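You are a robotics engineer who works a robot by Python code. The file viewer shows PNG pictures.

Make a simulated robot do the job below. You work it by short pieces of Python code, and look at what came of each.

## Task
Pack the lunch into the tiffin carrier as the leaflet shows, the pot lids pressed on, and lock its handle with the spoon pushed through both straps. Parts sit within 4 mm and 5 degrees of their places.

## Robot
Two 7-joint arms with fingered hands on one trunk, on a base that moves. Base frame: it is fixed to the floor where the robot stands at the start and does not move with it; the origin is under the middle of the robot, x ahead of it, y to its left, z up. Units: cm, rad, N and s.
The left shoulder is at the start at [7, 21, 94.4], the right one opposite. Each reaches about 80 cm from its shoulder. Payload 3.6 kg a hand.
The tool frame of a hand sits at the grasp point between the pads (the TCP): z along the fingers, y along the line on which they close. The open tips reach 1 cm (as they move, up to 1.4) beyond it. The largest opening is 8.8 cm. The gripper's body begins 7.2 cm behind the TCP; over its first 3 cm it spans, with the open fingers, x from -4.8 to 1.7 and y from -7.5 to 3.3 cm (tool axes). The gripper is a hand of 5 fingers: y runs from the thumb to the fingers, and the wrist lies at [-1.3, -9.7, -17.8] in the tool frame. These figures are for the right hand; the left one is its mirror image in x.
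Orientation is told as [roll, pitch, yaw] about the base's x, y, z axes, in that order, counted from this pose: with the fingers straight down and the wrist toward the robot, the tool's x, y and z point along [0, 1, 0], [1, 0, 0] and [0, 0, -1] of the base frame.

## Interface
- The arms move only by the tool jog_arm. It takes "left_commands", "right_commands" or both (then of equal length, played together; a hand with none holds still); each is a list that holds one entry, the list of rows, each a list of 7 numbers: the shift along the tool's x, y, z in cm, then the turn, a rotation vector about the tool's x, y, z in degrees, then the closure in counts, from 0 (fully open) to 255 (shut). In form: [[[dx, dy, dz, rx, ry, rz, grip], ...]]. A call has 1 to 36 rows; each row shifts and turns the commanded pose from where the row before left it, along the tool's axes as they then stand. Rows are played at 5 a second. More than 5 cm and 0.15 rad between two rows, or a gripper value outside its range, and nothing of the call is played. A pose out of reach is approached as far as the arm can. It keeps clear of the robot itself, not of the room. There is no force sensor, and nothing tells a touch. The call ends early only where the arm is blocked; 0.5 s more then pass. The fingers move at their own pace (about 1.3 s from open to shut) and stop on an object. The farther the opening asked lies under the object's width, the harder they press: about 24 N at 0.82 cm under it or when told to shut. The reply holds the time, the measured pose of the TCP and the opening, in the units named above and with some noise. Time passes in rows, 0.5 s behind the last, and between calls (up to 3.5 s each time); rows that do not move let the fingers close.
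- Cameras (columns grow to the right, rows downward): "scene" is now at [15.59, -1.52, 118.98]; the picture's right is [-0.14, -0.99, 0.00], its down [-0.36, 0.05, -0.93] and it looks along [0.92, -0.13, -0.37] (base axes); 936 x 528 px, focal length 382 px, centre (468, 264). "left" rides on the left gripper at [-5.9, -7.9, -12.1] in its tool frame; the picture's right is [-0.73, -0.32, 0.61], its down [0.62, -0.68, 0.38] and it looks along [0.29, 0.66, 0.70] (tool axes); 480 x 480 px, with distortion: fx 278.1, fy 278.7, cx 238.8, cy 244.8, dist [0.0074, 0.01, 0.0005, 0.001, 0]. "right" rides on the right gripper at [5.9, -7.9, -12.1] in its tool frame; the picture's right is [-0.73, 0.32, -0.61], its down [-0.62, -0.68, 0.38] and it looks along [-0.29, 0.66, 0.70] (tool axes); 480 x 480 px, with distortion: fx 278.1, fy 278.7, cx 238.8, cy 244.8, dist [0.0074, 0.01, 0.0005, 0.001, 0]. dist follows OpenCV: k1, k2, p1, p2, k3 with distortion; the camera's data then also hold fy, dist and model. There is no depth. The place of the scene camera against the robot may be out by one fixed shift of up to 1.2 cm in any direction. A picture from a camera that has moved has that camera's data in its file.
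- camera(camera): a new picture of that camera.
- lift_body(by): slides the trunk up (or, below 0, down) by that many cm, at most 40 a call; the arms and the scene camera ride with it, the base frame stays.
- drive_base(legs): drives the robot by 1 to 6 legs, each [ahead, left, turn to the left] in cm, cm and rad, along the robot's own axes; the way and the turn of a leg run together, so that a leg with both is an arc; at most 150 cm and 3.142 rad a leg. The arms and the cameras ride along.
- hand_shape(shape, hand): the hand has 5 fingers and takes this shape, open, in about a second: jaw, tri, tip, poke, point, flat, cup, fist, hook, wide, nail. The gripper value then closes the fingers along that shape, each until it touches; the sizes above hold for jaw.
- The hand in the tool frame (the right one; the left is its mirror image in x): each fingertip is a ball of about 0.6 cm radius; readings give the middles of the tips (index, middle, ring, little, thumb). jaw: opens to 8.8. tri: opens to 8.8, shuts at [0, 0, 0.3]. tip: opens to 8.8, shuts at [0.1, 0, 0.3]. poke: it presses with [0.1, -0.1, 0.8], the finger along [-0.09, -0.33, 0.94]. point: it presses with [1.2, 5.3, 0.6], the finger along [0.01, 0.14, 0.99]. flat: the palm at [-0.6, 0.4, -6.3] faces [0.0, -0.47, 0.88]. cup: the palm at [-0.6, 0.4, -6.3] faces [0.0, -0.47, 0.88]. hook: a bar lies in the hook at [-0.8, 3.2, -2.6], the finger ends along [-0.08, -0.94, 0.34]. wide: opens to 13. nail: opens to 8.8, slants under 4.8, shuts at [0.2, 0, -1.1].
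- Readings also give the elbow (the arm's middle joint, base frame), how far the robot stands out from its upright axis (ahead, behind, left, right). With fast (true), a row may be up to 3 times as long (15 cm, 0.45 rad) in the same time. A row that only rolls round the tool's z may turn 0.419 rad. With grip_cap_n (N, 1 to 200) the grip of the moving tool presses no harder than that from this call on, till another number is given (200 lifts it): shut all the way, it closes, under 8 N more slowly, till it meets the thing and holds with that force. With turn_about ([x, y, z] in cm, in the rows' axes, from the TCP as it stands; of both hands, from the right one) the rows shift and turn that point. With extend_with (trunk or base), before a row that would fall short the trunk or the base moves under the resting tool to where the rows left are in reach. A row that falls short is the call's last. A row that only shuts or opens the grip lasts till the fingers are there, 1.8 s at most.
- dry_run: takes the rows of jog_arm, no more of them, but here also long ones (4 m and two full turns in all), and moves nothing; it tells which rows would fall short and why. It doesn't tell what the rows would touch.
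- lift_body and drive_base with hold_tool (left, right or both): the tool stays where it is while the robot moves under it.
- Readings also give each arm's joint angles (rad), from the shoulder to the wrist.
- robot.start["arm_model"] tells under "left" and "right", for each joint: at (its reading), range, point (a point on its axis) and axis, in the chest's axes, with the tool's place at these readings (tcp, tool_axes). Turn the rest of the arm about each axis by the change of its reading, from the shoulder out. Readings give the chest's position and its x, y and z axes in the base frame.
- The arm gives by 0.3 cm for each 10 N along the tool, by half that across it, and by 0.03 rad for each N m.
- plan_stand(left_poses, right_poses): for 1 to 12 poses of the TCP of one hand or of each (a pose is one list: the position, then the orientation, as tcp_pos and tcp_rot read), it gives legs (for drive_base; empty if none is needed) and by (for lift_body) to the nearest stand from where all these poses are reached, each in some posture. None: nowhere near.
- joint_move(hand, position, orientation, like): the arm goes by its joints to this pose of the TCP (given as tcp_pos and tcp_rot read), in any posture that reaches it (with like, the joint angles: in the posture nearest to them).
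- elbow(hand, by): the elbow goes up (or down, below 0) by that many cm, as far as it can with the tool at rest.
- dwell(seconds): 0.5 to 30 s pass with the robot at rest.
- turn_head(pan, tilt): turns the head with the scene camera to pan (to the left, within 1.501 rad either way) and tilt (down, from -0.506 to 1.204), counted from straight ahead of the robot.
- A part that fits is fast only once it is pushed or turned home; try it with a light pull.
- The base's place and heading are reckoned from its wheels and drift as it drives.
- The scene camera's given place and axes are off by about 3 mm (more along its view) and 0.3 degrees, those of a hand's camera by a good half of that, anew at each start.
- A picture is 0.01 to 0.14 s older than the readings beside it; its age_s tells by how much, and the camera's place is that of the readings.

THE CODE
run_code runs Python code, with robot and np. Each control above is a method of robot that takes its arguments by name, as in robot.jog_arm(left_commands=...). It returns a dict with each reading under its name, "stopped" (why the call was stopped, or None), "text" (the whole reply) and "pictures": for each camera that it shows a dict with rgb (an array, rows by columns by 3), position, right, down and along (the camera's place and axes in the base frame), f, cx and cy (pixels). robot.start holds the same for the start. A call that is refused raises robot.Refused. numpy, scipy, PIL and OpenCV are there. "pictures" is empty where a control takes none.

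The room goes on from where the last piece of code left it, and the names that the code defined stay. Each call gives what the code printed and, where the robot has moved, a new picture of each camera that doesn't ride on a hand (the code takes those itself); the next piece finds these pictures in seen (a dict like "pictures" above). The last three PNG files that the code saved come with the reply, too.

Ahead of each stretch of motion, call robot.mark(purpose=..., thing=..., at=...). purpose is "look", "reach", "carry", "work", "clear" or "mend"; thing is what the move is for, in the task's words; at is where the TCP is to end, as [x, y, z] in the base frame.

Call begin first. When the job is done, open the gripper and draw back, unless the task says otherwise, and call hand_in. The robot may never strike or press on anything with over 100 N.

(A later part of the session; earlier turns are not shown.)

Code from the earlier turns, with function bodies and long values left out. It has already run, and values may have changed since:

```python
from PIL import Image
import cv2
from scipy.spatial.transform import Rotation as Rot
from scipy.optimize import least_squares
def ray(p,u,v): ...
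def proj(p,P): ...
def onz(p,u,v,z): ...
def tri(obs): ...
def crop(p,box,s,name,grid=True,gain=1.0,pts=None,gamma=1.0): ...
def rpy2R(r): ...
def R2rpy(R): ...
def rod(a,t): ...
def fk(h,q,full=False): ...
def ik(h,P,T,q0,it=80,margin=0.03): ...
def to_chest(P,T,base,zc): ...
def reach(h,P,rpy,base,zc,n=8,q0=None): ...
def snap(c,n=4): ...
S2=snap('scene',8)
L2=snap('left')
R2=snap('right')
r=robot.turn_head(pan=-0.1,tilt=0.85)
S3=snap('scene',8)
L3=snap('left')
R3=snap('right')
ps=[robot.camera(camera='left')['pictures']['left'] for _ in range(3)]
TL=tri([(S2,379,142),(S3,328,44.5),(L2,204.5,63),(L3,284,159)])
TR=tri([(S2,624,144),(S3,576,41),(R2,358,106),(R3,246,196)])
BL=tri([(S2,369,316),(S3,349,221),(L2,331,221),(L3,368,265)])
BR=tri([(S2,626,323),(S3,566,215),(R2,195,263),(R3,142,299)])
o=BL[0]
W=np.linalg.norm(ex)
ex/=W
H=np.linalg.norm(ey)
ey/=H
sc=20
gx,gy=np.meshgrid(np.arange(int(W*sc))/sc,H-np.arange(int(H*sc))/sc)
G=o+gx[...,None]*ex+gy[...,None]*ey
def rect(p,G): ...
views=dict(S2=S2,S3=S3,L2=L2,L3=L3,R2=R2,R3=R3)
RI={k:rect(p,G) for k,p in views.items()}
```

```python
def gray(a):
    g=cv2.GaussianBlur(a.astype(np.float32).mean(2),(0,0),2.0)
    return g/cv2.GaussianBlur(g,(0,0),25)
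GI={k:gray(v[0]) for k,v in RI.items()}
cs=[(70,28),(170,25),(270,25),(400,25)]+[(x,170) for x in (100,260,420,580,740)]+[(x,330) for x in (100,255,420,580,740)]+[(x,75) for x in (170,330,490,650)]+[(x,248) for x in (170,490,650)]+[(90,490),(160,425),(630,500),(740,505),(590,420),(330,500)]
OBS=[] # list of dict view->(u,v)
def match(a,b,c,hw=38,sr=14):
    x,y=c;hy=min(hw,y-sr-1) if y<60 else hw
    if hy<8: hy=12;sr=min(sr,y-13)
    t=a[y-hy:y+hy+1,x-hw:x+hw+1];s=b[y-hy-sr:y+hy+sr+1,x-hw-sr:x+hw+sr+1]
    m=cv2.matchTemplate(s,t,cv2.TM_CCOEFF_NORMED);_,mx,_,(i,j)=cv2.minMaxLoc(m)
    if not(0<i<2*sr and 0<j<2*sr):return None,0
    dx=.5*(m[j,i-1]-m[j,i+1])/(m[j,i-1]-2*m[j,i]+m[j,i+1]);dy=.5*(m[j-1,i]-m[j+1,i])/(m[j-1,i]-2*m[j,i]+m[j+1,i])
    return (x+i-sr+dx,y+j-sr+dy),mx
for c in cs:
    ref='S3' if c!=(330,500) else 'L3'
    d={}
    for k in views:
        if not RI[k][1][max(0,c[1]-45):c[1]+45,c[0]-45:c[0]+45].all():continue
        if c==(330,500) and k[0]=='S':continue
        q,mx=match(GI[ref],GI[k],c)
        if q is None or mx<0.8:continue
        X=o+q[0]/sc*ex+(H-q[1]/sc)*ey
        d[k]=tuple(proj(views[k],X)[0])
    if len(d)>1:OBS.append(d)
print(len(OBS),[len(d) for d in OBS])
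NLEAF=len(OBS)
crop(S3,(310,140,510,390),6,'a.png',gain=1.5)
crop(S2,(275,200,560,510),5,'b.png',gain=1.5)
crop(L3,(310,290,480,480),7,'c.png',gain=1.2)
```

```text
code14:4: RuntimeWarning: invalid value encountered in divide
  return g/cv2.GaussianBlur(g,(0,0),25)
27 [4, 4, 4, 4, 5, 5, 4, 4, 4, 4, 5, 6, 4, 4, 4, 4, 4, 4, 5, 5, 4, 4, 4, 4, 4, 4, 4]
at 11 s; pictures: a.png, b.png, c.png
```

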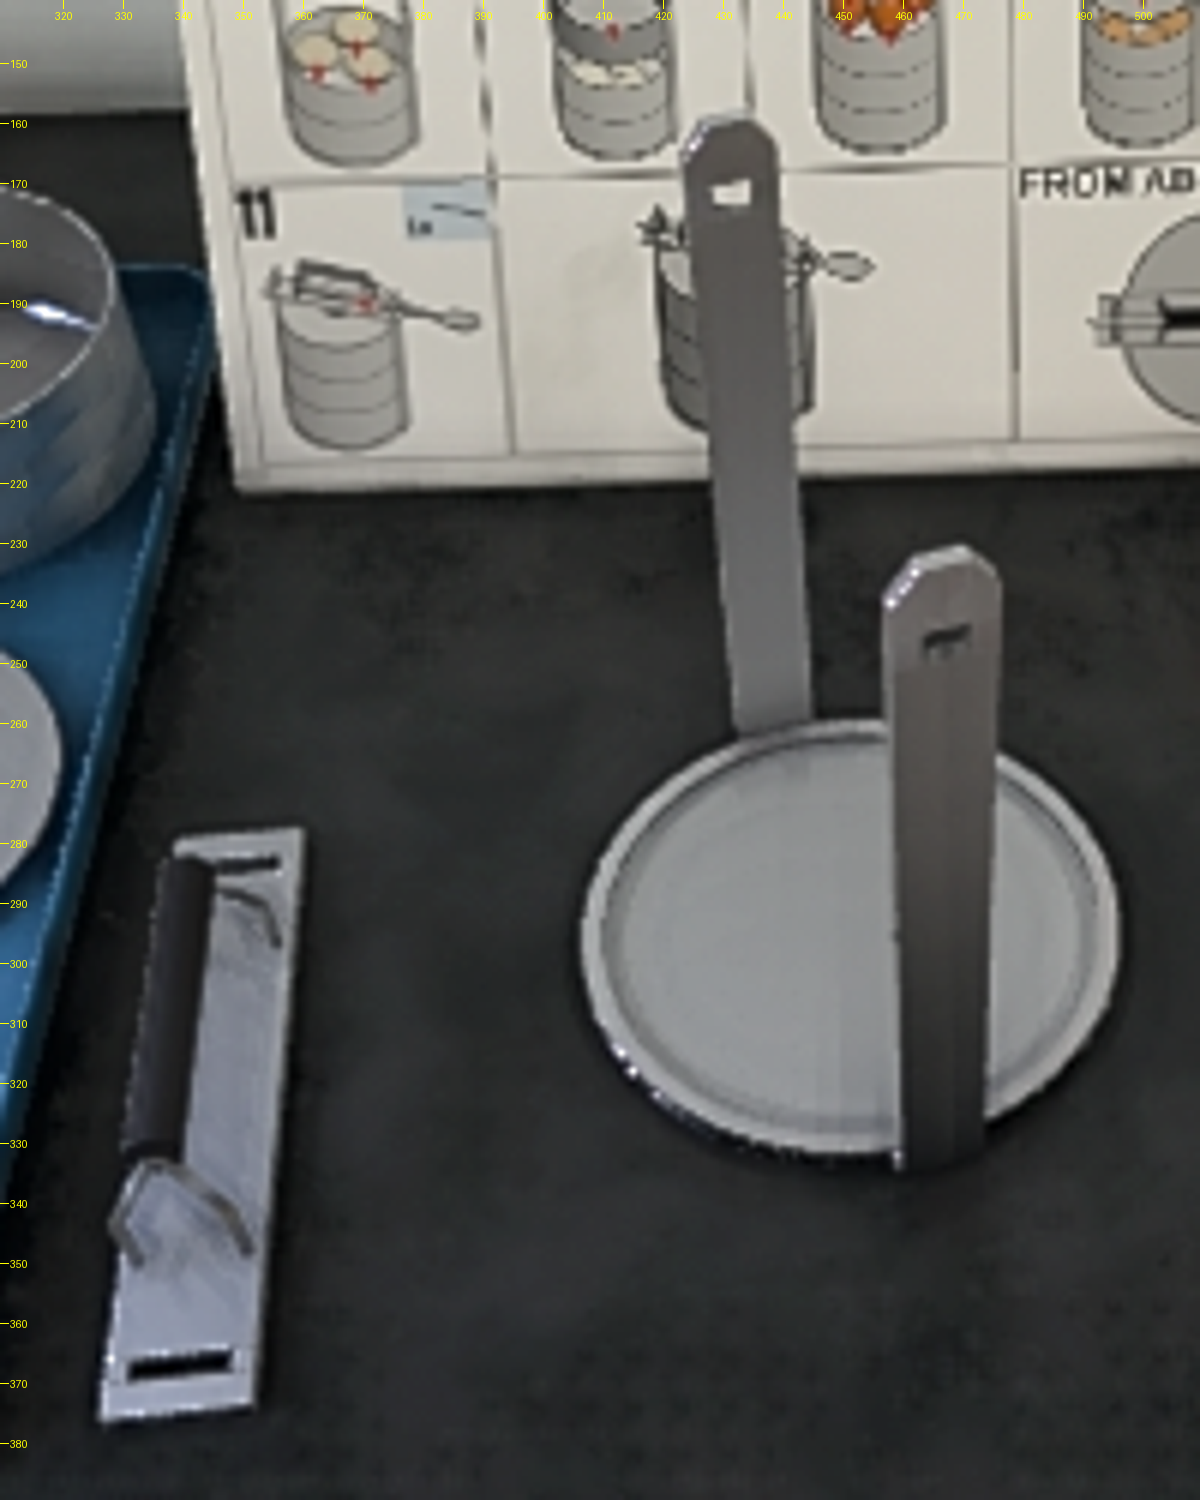

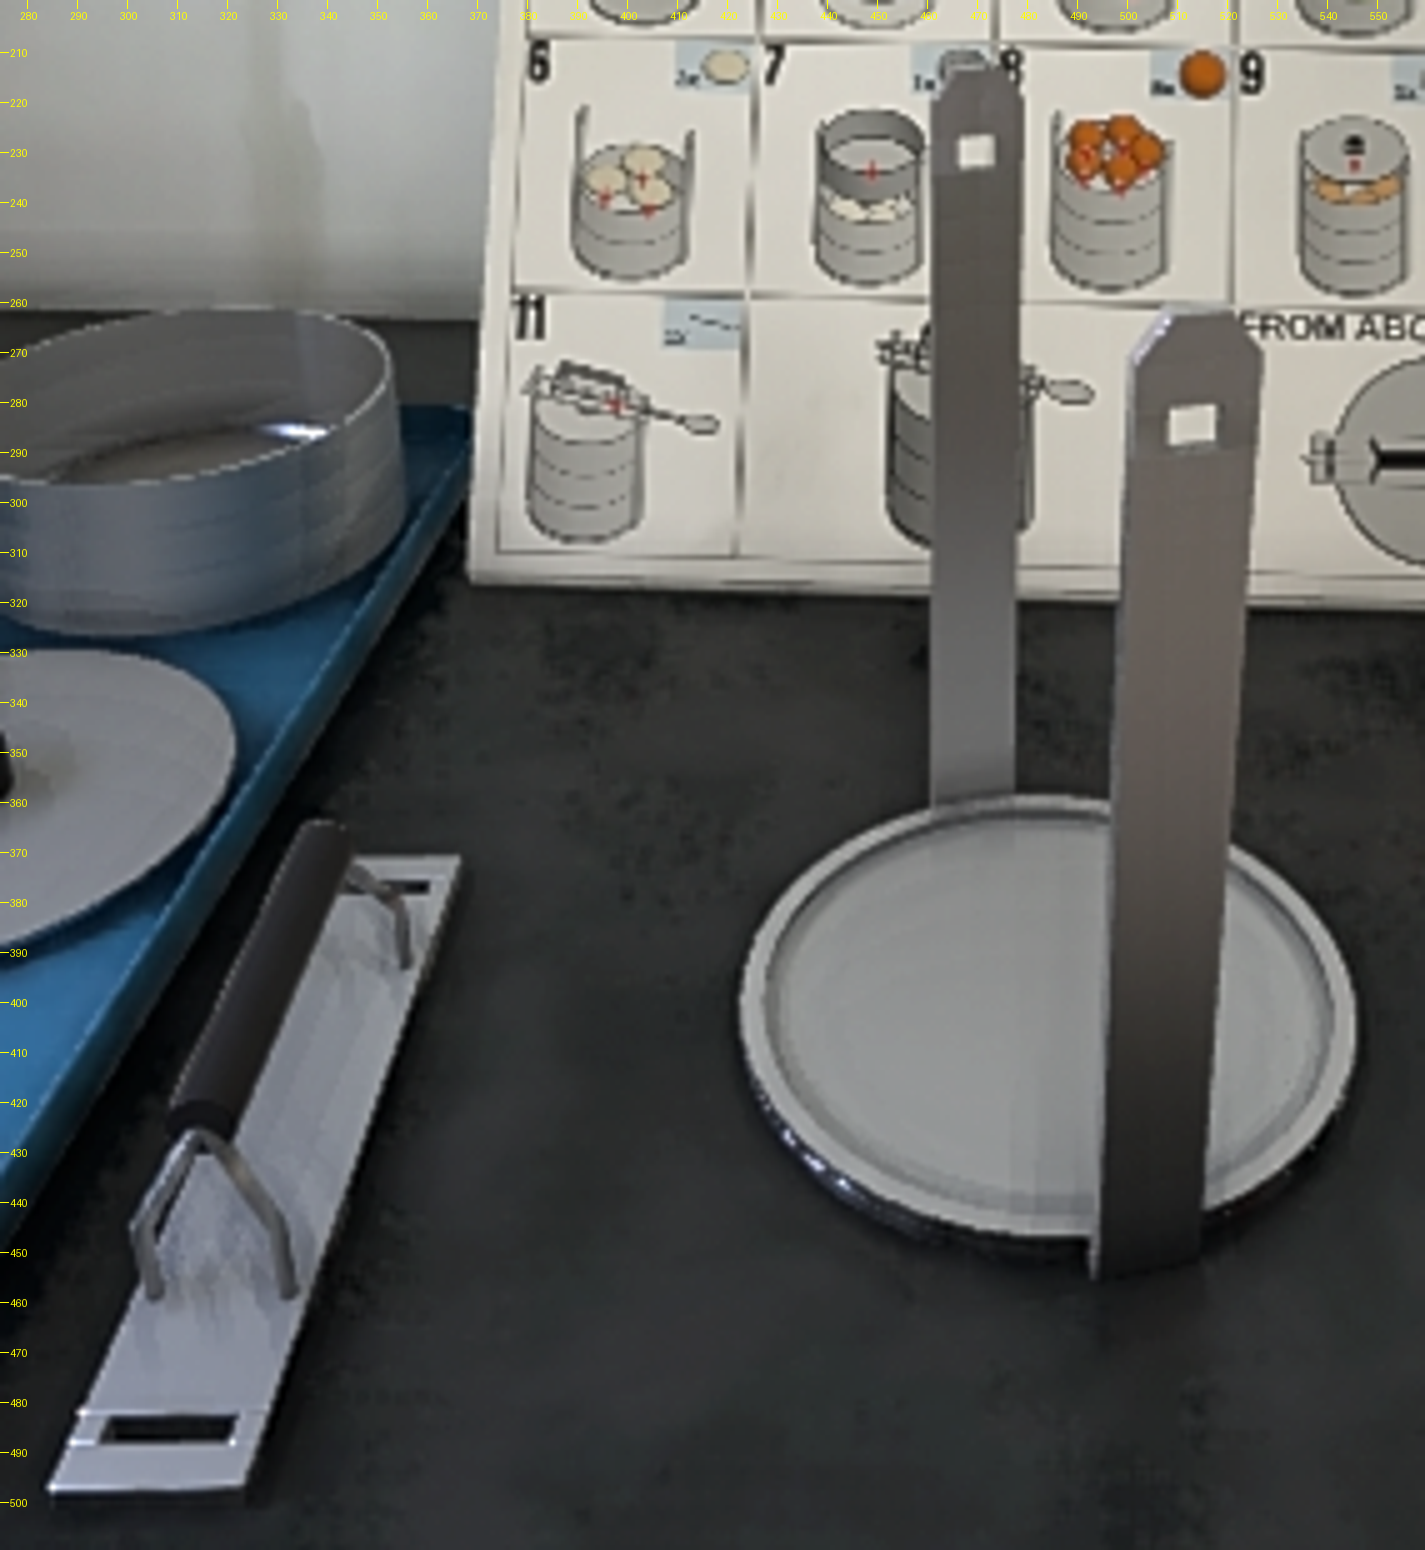

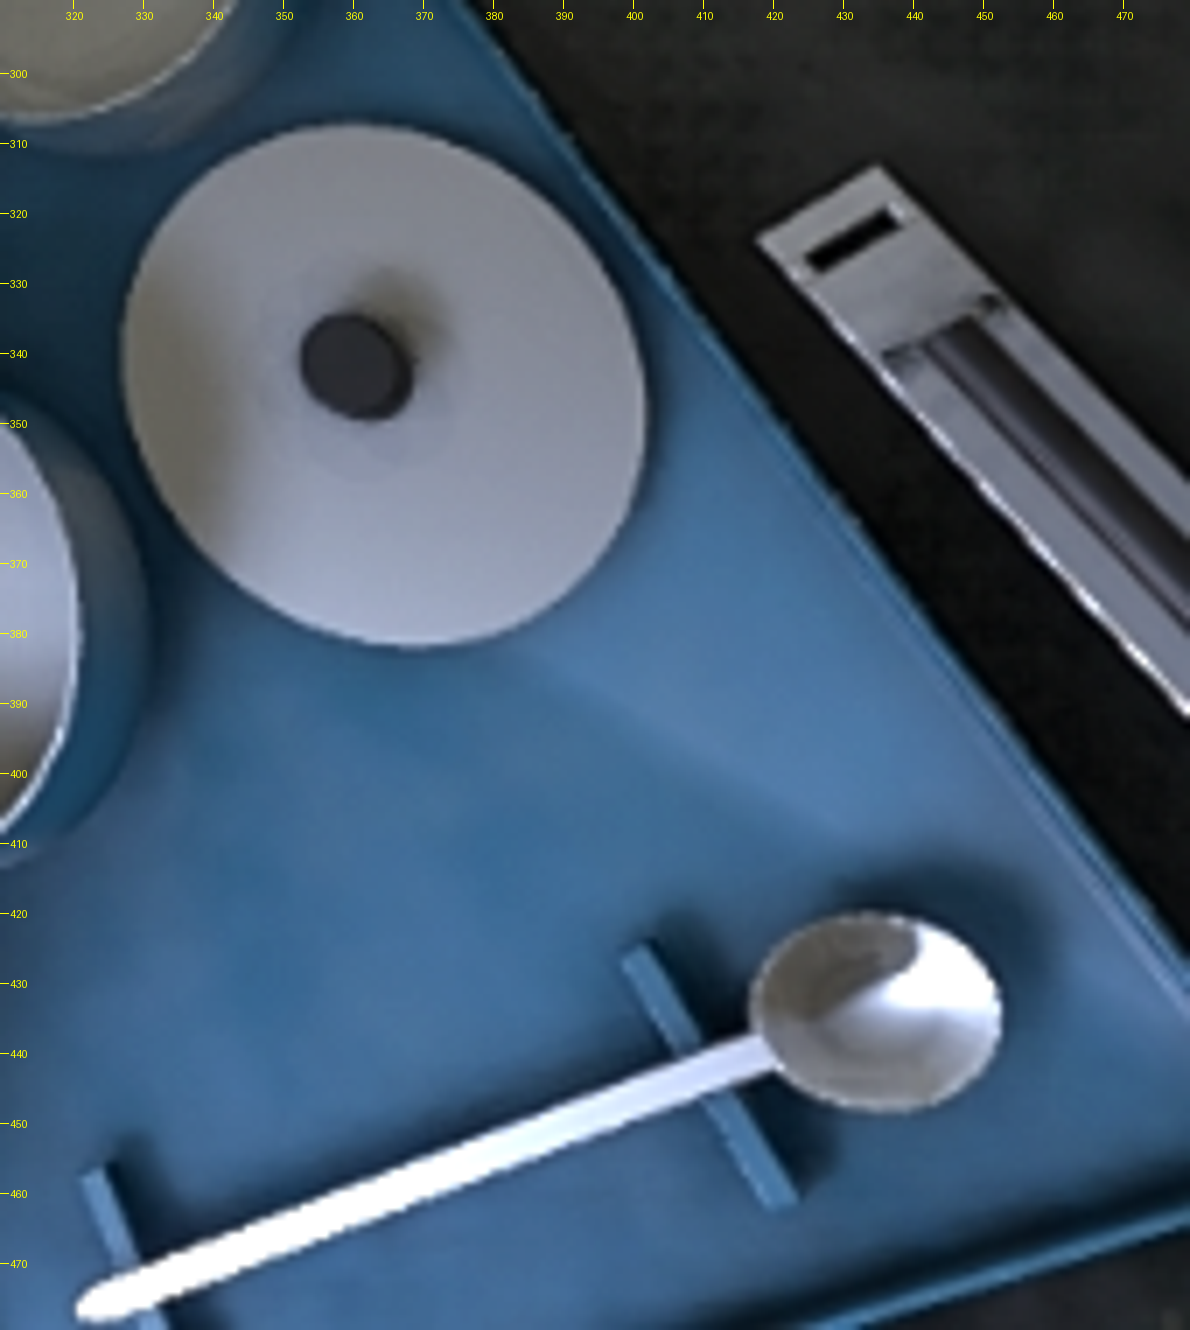

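```python
def cp(box,s,X,Y): return (box[0]+X/s-.5,box[1]+Y/s-.5)
def sphere_dir(p,u,v,rad=30):
    a=p['rgb'].astype(np.float32);h,w=a.shape[:2]
    x0,y0=max(0,int(u-rad)),max(0,int(v-rad));sub=a[y0:int(v+rad),x0:int(u+rad)]
    sub=cv2.resize(sub,None,fx=4,fy=4,interpolation=cv2.INTER_CUBIC)
    f=sub[...,0]-0.5*sub[...,1]-0.5*sub[...,2]
    c=(int((u-x0)*4),int((v-y0)*4));m=(f>0.33*f[c[1]-8:c[1]+8,c[0]-8:c[0]+8].mean()).astype(np.uint8)
    n,l=cv2.connectedComponents(m);m=(l==l[c[1],c[0]]).astype(np.uint8)
    cn=max(cv2.findContours(m,cv2.RETR_EXTERNAL,cv2.CHAIN_APPROX_NONE)[0],key=len)[:,0,:].astype(float)
    pts=(cn+.5)/4-.5+[x0,y0]
    D=np.array([ray(p,*q)[1] for q in pts[::3]])
    n=np.linalg.lstsq(D,np.ones(len(D)),rcond=None)[0];ca=1/np.linalg.norm(n);n*=ca
    return tuple(proj(p,p['position']+n*50)[0]),np.arccos(ca)
SPH=dict(o1=dict(S2=(581,333),S3=(526,232),R2=(125,248),R3=(85,294)),o2=dict(S2=(667,294),S3=(602,186),R2=(255,266),R3=(191,298)),
 o3=dict(S2=(779,293),S3=(693,178)),o4=dict(S3=(780,237),R2=(347,451),R3=(255,437)))
OBS=OBS[:NLEAF];names={}
for n,d in SPH.items():
    names[n]=len(OBS);OBS.append({k:sphere_dir(views[k],*q)[0] for k,q in d.items()})
b3=(310,140);b2=(275,200);bl=(310,290);z0=(0,0)
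man=dict(hFR=dict(S3=cp(b3,6,304,828),S2=cp(b2,5,461,855),L3=cp(bl,7,878,165),L2=cp(z0,2.5,1037,692)),
 hFL=dict(S3=cp(b3,6,174,838),L3=cp(bl,7,754,239),L2=cp(z0,2.5,976,732)),
 hNL=dict(S3=cp(b3,6,99,1419),S2=cp(b2,5,47,1491)),hNR=dict(S3=cp(b3,6,255,1406),S2=cp(b2,5,245,1488)),
 slotN=dict(S3=cp(b3,6,180,1365),S2=cp(b2,5,168,1428)),
 holeF=dict(S3=cp(b3,6,731,192),S2=cp(b2,5,976,152)),holeN=dict(S3=cp(b3,6,947,637),S2=cp(b2,5,1192,424)),
 rest1=dict(L3=cp(bl,7,636,949),L2=cp(z0,2.5,904,1094),S2=cp((0,240),4.5,790,901),S3=cp(z0,2,474,693)),
 rest2=dict(L3=cp(bl,7,783,1205),S2=cp((0,240),4.5,609,1101),S3=cp(z0,2,450,753)),
 knob=dict(L3=cp(bl,7,354,365),L2=cp(z0,2.5,784,801),S2=cp((0,240),4.5,1191,502),S3=cp(z0,2,547,536)))
for n,d in man.items(): names[n]=len(OBS);OBS.append(d)
CAL={'S':np.zeros(9),'L':np.zeros(6),'R':np.zeros(6)}
def corr(p,kind,c=None):
    c=CAL[kind] if c is None else c
    p=dict(p.get('raw',p));raw=dict(p)
    A=np.array([p['right'],p['down'],p['along']]).T
    u,_,vt=np.linalg.svd(A);A=u@vt
    pos=np.array(p['position'])+A@c[:3]
    if kind=='S': pos=pos+rod([0,0,1],p.get('heading',0))@c[6:9]
    A=A@Rot.from_rotvec(c[3:6]).as_matrix()
    p.update(position=pos,right=A[:,0],down=A[:,1],along=A[:,2],raw=raw);return p
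def BA(OBS,views,extra=None):
    X0=np.array([tri([(views[k],*q) for k,q in d.items()])[0] for d in OBS])
    keys=list(views);nv=len(keys)
    idx={k:[i for i,d in enumerate(OBS) if k in d] for k in keys};uv={k:np.array([OBS[i][k] for i in idx[k]]) for k in keys}
    def un(x): return dict(S=x[:9],L=x[9:15],R=x[15:21]),x[21:21+6*nv].reshape(nv,6),x[21+6*nv:].reshape(-1,3)
    def f(x):
        C,V,X=un(x);r=[]
        for j,k in enumerate(keys):
            if not idx[k]:continue
            c=C[k[0]].copy();c[:6]+=V[j];p=corr(views[k],k[0],c)
            r.append((proj(p,X[idx[k]])-uv[k]).ravel()/0.35)
        r+= [C['S'][:3]/[.3,.3,.45],C['S'][3:6]/.005,C['S'][6:]/.6]
        for h in 'LR': r+=[C[h][:3]/[.16,.16,.25],C[h][3:]/.003]
        r.append((V/[.04,.04,.04,.0008,.0008,.0008]).ravel())
        return np.concatenate(r)
    s=least_squares(f,np.r_[np.zeros(21+6*nv),X0.ravel()],loss='soft_l1',f_scale=2)
    return un(s.x),s
(C,V,X),s=BA(OBS,views)
print({k:np.round(v*np.r_[[1]*3,[57.3]*3,[1]*(len(v)-6)],2) for k,v in C.items()});print(V*[1,1,1,57,57,57]);print('rms',np.sqrt(np.mean(s.fun**2)))
cov=np.linalg.inv(s.jac.T@s.jac);print(np.sqrt(np.diag(cov))[:21],np.sqrt(np.diag(cov))[-30:])
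for n,i in names.items():print(n,X[i])
```

```text
{'S': array([-0.  ,  0.24,  0.1 , -0.15,  0.07, -0.14,  0.11,  0.15, -0.18]), 'L': array([ 0.06,  0.04, -0.08, -0.06,  0.18,  0.01]), 'R': array([ 0.04, -0.07,  0.02, -0.26, -0.03, -0.15])}
[[-0.    0.    0.01 -0.    0.01  0.01]
 [ 0.    0.   -0.01 -0.   -0.01 -0.01]
 [-0.02  0.   -0.01 -0.   -0.01  0.  ]
 [ 0.03  0.    0.   -0.    0.02 -0.  ]
 [-0.   -0.04  0.04  0.03 -0.01  0.03]
 [ 0.01  0.04 -0.04 -0.05  0.   -0.05]]
rms 0.4462257730921502
[0.27 0.17 0.2  0.   0.   0.   0.23 0.3  0.22 0.14 0.13 0.17 0.   0.   0.   0.13 0.14 0.17 0.   0.   0.  ] [0.18 0.15 0.22 0.18 0.15 0.25 0.25 0.2  0.37 0.26 0.19 0.37 0.26 0.19 0.37 0.25 0.14 0.2  0.21 0.15 0.2  0.18 0.17 0.23 0.18 0.17 0.25 0.19 0.17 0.23]
o1 [106.43 -11.59  87.81]
o2 [117.52 -29.33  88.3 ]
o3 [118.13 -49.1   88.11]
o4 [100.4  -56.08  88.09]
hFR [100.26  17.72  86.19]
hFL [100.25  21.24  86.17]
hNL [83.21 21.04 85.99]
hNR [82.95 17.41 86.4 ]
slotN [84.29 19.29 86.14]
holeF [102.92   4.44 104.38]
holeN [ 88.21   1.06 104.47]
rest1 [88.67 34.01 87.  ]
rest2 [83.91 34.32 86.94]
knob [102.32  31.54  87.88]
at 11 s; pictures: none, as the robot has not moved
```

```python
CAL.update(C)
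CV={k:corr(p,k[0]) for k,p in views.items()}
from scipy.ndimage import map_coordinates, gaussian_filter
def circ(c,r,a): return np.c_[c[0]+r*np.cos(a),c[1]+r*np.sin(a),np.full(len(a),c[2])]
def edges(p,c,r,mode='ridge',w=2.5,arcs=None,chan=None,n=90,sig=0.6):
    a=np.linspace(0,2*np.pi,n,endpoint=False)
    if arcs is not None:
        dg=np.degrees(a);a=a[np.any([((dg-lo)%360)<=(hi-lo) for lo,hi in arcs],0)]
    g=p['rgb'].astype(float);g=g.mean(2) if chan is None else g@np.array(chan,float)
    g=gaussian_filter(g,sig)
    q=proj(p,circ(c,r,a));t=proj(p,circ(c,r,a+.01))-q;nn=np.c_[t[:,1],-t[:,0]];nn/=np.linalg.norm(nn,axis=1)[:,None]
    nn*=np.sign(np.sum(nn*(q-proj(p,c)),1))[:,None]
    s=np.arange(-w-1.5,w+1.51,.1);out=[];h,wd=g.shape
    for qi,ni in zip(q,nn):
        if not(4<qi[0]<wd-4 and 4<qi[1]<h-4):continue
        xy=qi+s[:,None]*ni;v=map_coordinates(g,[xy[:,1],xy[:,0]],order=3,mode='nearest',prefilter=False)
        if mode=='ridge': sc_=v[15:-15]-.5*(v[:-30]+v[30:])
        elif mode=='fall': sc_=(v[10:-20]-v[20:-10])
        elif mode=='rise': sc_=-(v[10:-20]-v[20:-10])
        else: sc_=abs(v[10:-20]-v[20:-10])
        i=np.argmax(sc_)
        if 0<i<len(sc_)-1 and sc_[i]>1.5: out.append(qi+s[15+i]*ni)
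    return np.array(out).reshape(-1,2)
def circres(p,pts,c,r):
    a=np.linspace(0,2*np.pi,361);q=proj(p,circ(c,r,a))
    d=pts[:,None]-q[None,:-1];i=np.argmin((d**2).sum(2),1);t=q[i+1]-q[i];t/=np.linalg.norm(t,axis=1)[:,None]
    e=pts-q[i];return e[:,0]*t[:,1]-e[:,1]*t[:,0]
def fitc(vs,c,r,fixz=False,fixr=False,ws=(4,2,1.2),**kw):
    c=np.array(c,float)
    for w in ws:
        E=[]
        for v in vs:
            p,o_=(v if isinstance(v,tuple) else (v,{}))
            E.append((p,edges(p,c,r,w=w,**{**kw,**o_})))
        c0=c.copy();r0=r
        def f(x): return np.concatenate([circres(p,e,x[:3],x[3]) for p,e in E if len(e)]+[[(x[2]-c0[2])*(1e3 if fixz else 1e-3),(x[3]-r0)*(1e3 if fixr else 1e-3)]])
        s=least_squares(f,np.r_[c,r],loss='cauchy',f_scale=.4);c=s.x[:3];r=s.x[3]
    return c,round(r,3),round(float(np.median(abs(s.fun))),2),[len(e) for p,e in E]
A72=np.linspace(0,2*np.pi,72,endpoint=False)
T={}
for n,(u,v) in dict(t1=(163,258),t2=(205,197),t3=(289,196)).items():
    c=onz(CV['S3'],u,v,91.5)
    vs=[CV['S2'],CV['S3']]+([CV['L3']] if n!='t1' else [])+([CV['L2']] if n=='t3' else [])
    T[n]=fitc(vs,c,7.0,ws=(5,3,2,1.2));print(n,T[n])
T['lid']=fitc([CV[k] for k in('S2','S3','L2','L3')],[102.2,31.5,86.8],7.0,mode='fall',chan=[1,0,0],ws=(5,3,2,1.2));print(T['lid'])
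T['ring']=fitc([CV[k] for k in('S2','S3','R2')],[95.5,2.8,86.5],7.4,mode='fall',ws=(5,3,2,1.2));print(T['ring'])
T['ringin']=fitc([CV[k] for k in('S2','S3')],T['ring'][0],T['ring'][1]-.6,mode='rise',ws=(2,1.2));print(T['ringin'])
for k,box,s,nm in (('S3',(100,160,510,345),4,'a.png'),('S2',(60,250,560,460),3.5,'b.png'),('L3',(230,235,410,425),6,'c.png')):
    crop(CV[k],box,s,nm,gain=1.4,pts=np.vstack([proj(CV[k],circ(t[0],t[1],A72)) for t in T.values()]))
```

```text
t1 (array([103.3 ,  46.89,  91.52]), np.float64(6.867), 0.1, [90, 90])
t2 (array([118.43,  46.06,  91.47]), np.float64(6.833), 0.19, [79, 89, 90])
t3 (array([117.52,  30.71,  91.46]), np.float64(6.864), 0.11, [84, 89, 90, 87])
(array([102.41,  31.58,  86.58]), np.float64(6.989), 0.2, [90, 90, 90, 90])
(array([95.24,  2.8 , 86.44]), np.float64(7.158), 0.11, [80, 80, 9])
(array([95.39,  2.79, 86.3 ]), np.float64(6.672), 0.1, [79, 80])
at 11 s; pictures: a.png, b.png, c.png
```

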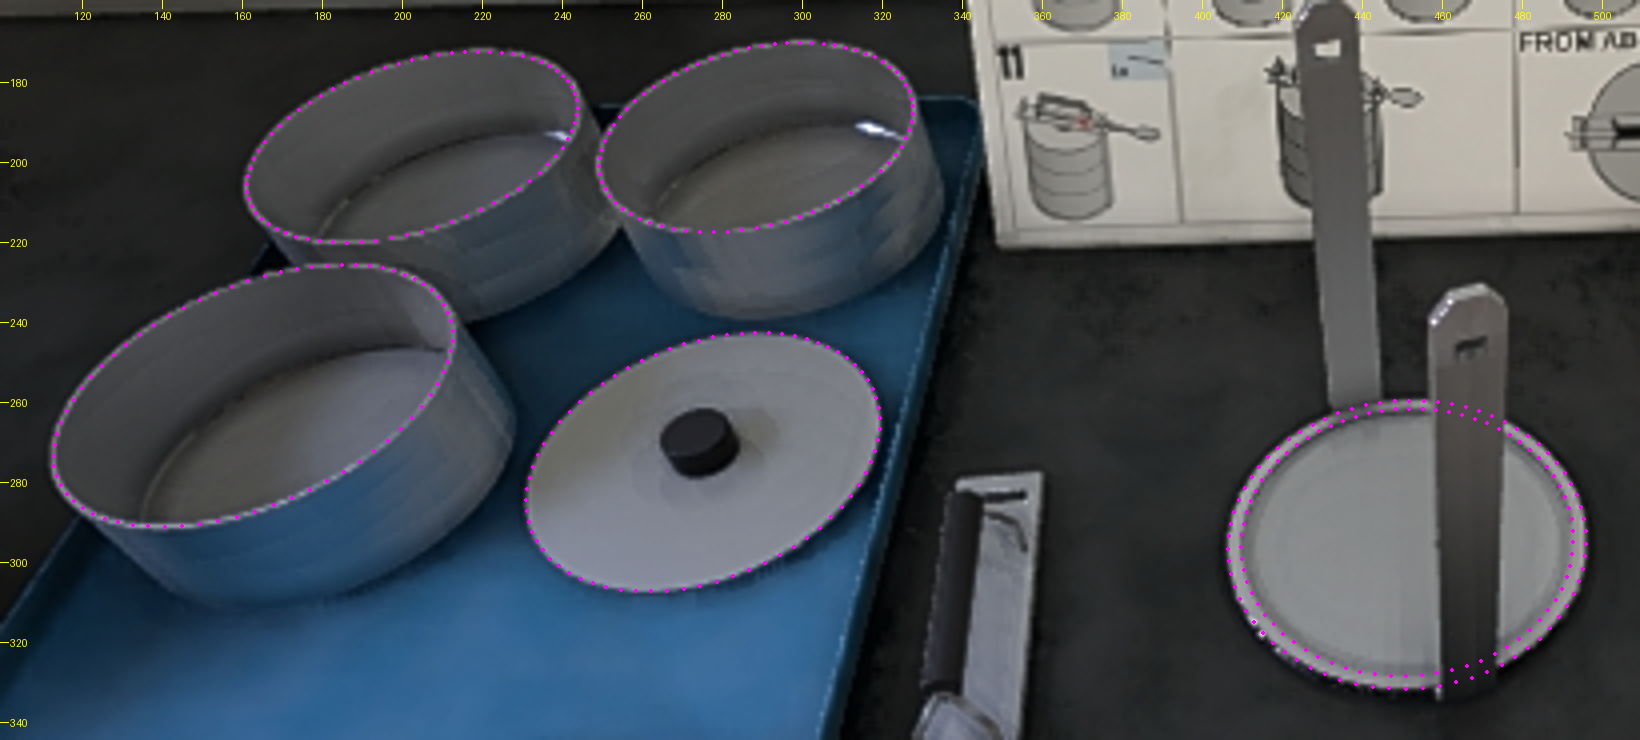

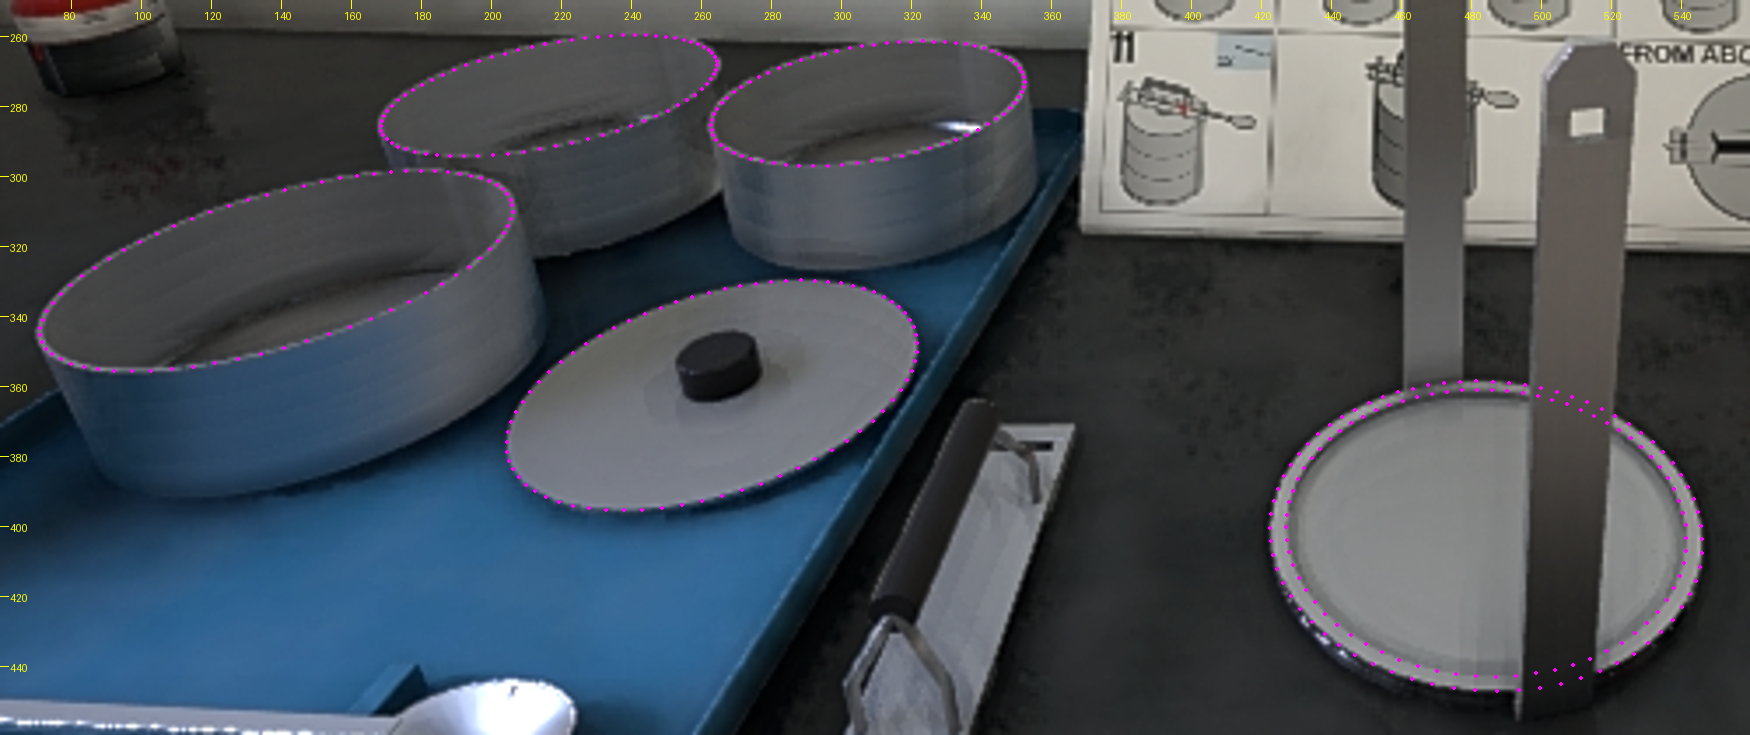

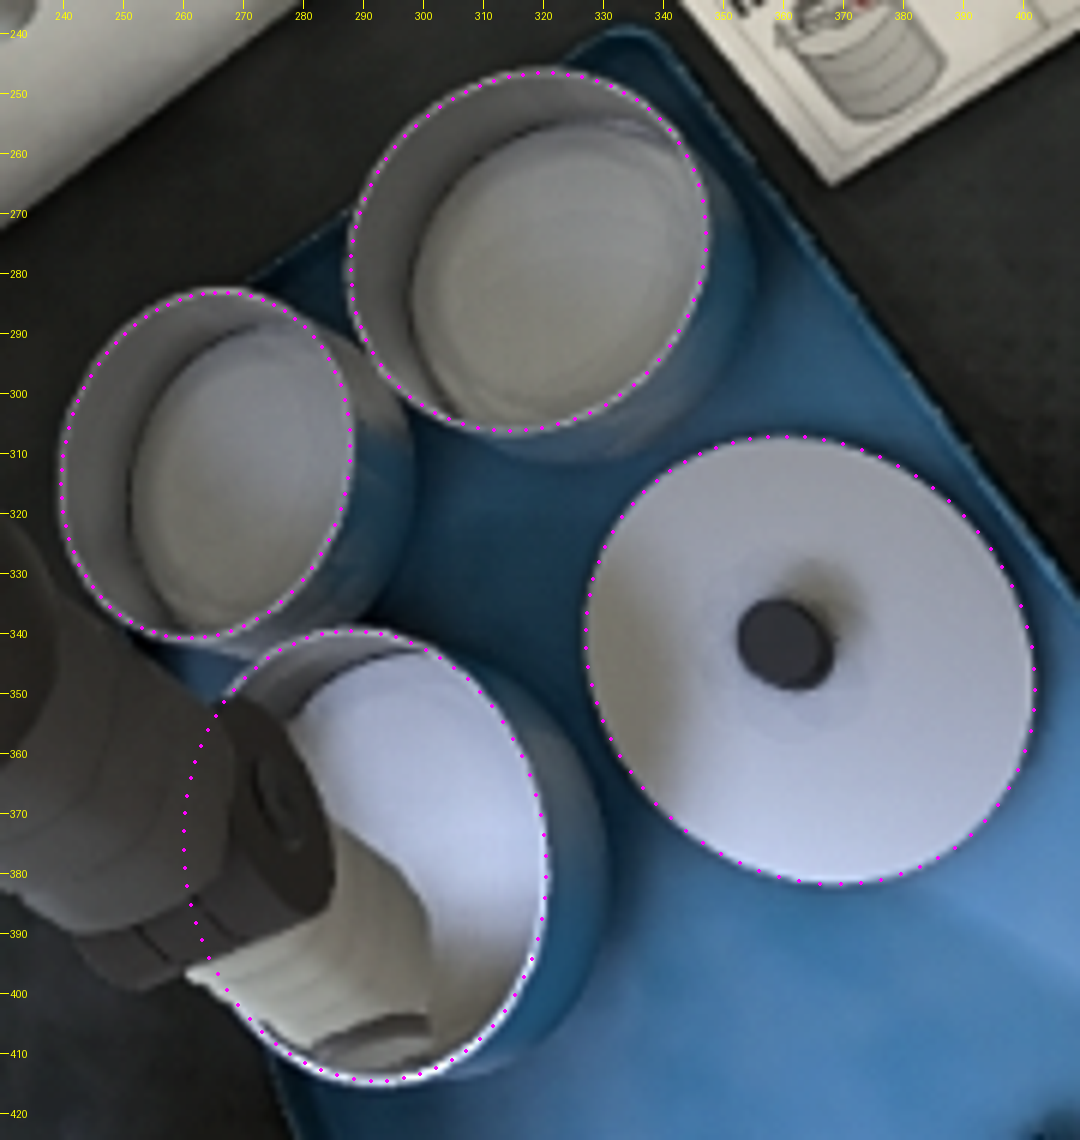

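```python
red=[1,-.5,-.5]
F={}
F['l1']=fitc([CV['S2'],CV['S3']],[83.5,-11,86.9],2.9,mode='fall',chan=[1,0,0],ws=(4,2,1.2))
F['l2']=fitc([CV['S2'],CV['S3'],CV['R3']],onz(CV['S3'],708,277,87.2),2.9,mode='fall',chan=[1,0,0],ws=(4,2,1.2))
F['l3']=fitc([CV['S3']],onz(CV['S3'],732,346,F['l2'][0][2]),F['l2'][1],fixz=True,mode='fall',chan=[1,0,0],ws=(4,2,1.2))
F['c1']=fitc([CV['S2'],CV['S3'],CV['R2']],onz(CV['S3'],716,228,89.2),2.5,ws=(3,2,1.2),chan=[0,0,1])
F['c2']=fitc([CV['S2'],CV['S3'],CV['R3']],onz(CV['S3'],753,184,89),2.5,ws=(3,2,1.2),chan=[0,0,1])
F['c3']=fitc([CV['S3'],CV['R2'],CV['R3']],onz(CV['S3'],819,216,89),2.5,ws=(3,2,1.2),chan=[0,0,1])
F['i1']=fitc([CV['S2'],CV['S3'],CV['R2'],CV['R3']],[95,-12.3,86.8],2.7,mode='fall',ws=(4,2,1.2))
F['i2']=fitc([CV['S2'],CV['S3'],CV['R3']],onz(CV['S3'],595,166,86.8),2.7,mode='fall',ws=(4,2,1.2))
F['i3']=fitc([CV['S2'],CV['S3']],onz(CV['S3'],729,160,86.8),2.7,mode='fall',ws=(4,2,1.2))
for k,v in F.items():print(k,v)
for n,d in SPH.items():
    print(n,X[names[n]],[round(np.sin(sphere_dir(views[k],*q)[1])*np.linalg.norm(X[names[n]]-CV[k]['position']),2) for k,q in d.items()])
q,a=sphere_dir(S3,895,284,35);print('o5',onz(CV['S3'],*q,87.8))
for k,box,s,nm in (('S3',(500,140,850,380),5,'a.png'),('S2',(570,260,936,528),4.5,'b.png'),('R2',(220,340,420,480),7,'c.png')):
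    crop(CV[k],box,s,nm,gain=1.4,pts=np.vstack([proj(CV[k],circ(t[0],t[1],A72[::2])) for t in F.values()]))
```

```text
l1 (array([ 83.74, -11.23,  86.73]), np.float64(2.893), 0.1, [88, 83])
l2 (array([ 93.73, -39.42,  87.09]), np.float64(2.909), 0.26, [90, 90, 87])
l3 (array([ 81.08, -36.21,  87.09]), np.float64(2.911), 0.1, [90])
c1 (array([102.77, -44.85,  89.13]), np.float64(2.513), 0.18, [90, 90, 48])
c2 (array([114.57, -59.49,  88.82]), np.float64(2.454), 0.21, [90, 81, 78])
c3 (array([103.96, -65.54,  89.04]), np.float64(2.453), 0.2, [83, 80, 66])
i1 (array([ 94.71, -12.48,  86.88]), np.float64(2.906), 0.31, [67, 90, 90, 49])
i2 (array([125.79, -31.12,  86.87]), np.float64(2.953), 0.26, [49, 85, 90])
i3 (array([125.5 , -61.85,  86.58]), np.float64(2.902), 0.13, [66, 66])
o1 [106.43 -11.59  87.81] [np.float64(2.24), np.float64(2.28), np.float64(2.31), np.float64(2.34)]
o2 [117.52 -29.33  88.3 ] [np.float64(2.16), np.float64(2.24), np.float64(2.21), np.float64(2.27)]
o3 [118.13 -49.1   88.11] [np.float64(2.2), np.float64(2.24)]
o4 [100.4  -56.08  88.09] [np.float64(2.18), np.float64(2.16), np.float64(2.27)]
o5 [ 88.57 -67.85  87.8 ]
at 11 s; pictures: a.png, b.png, c.png
```

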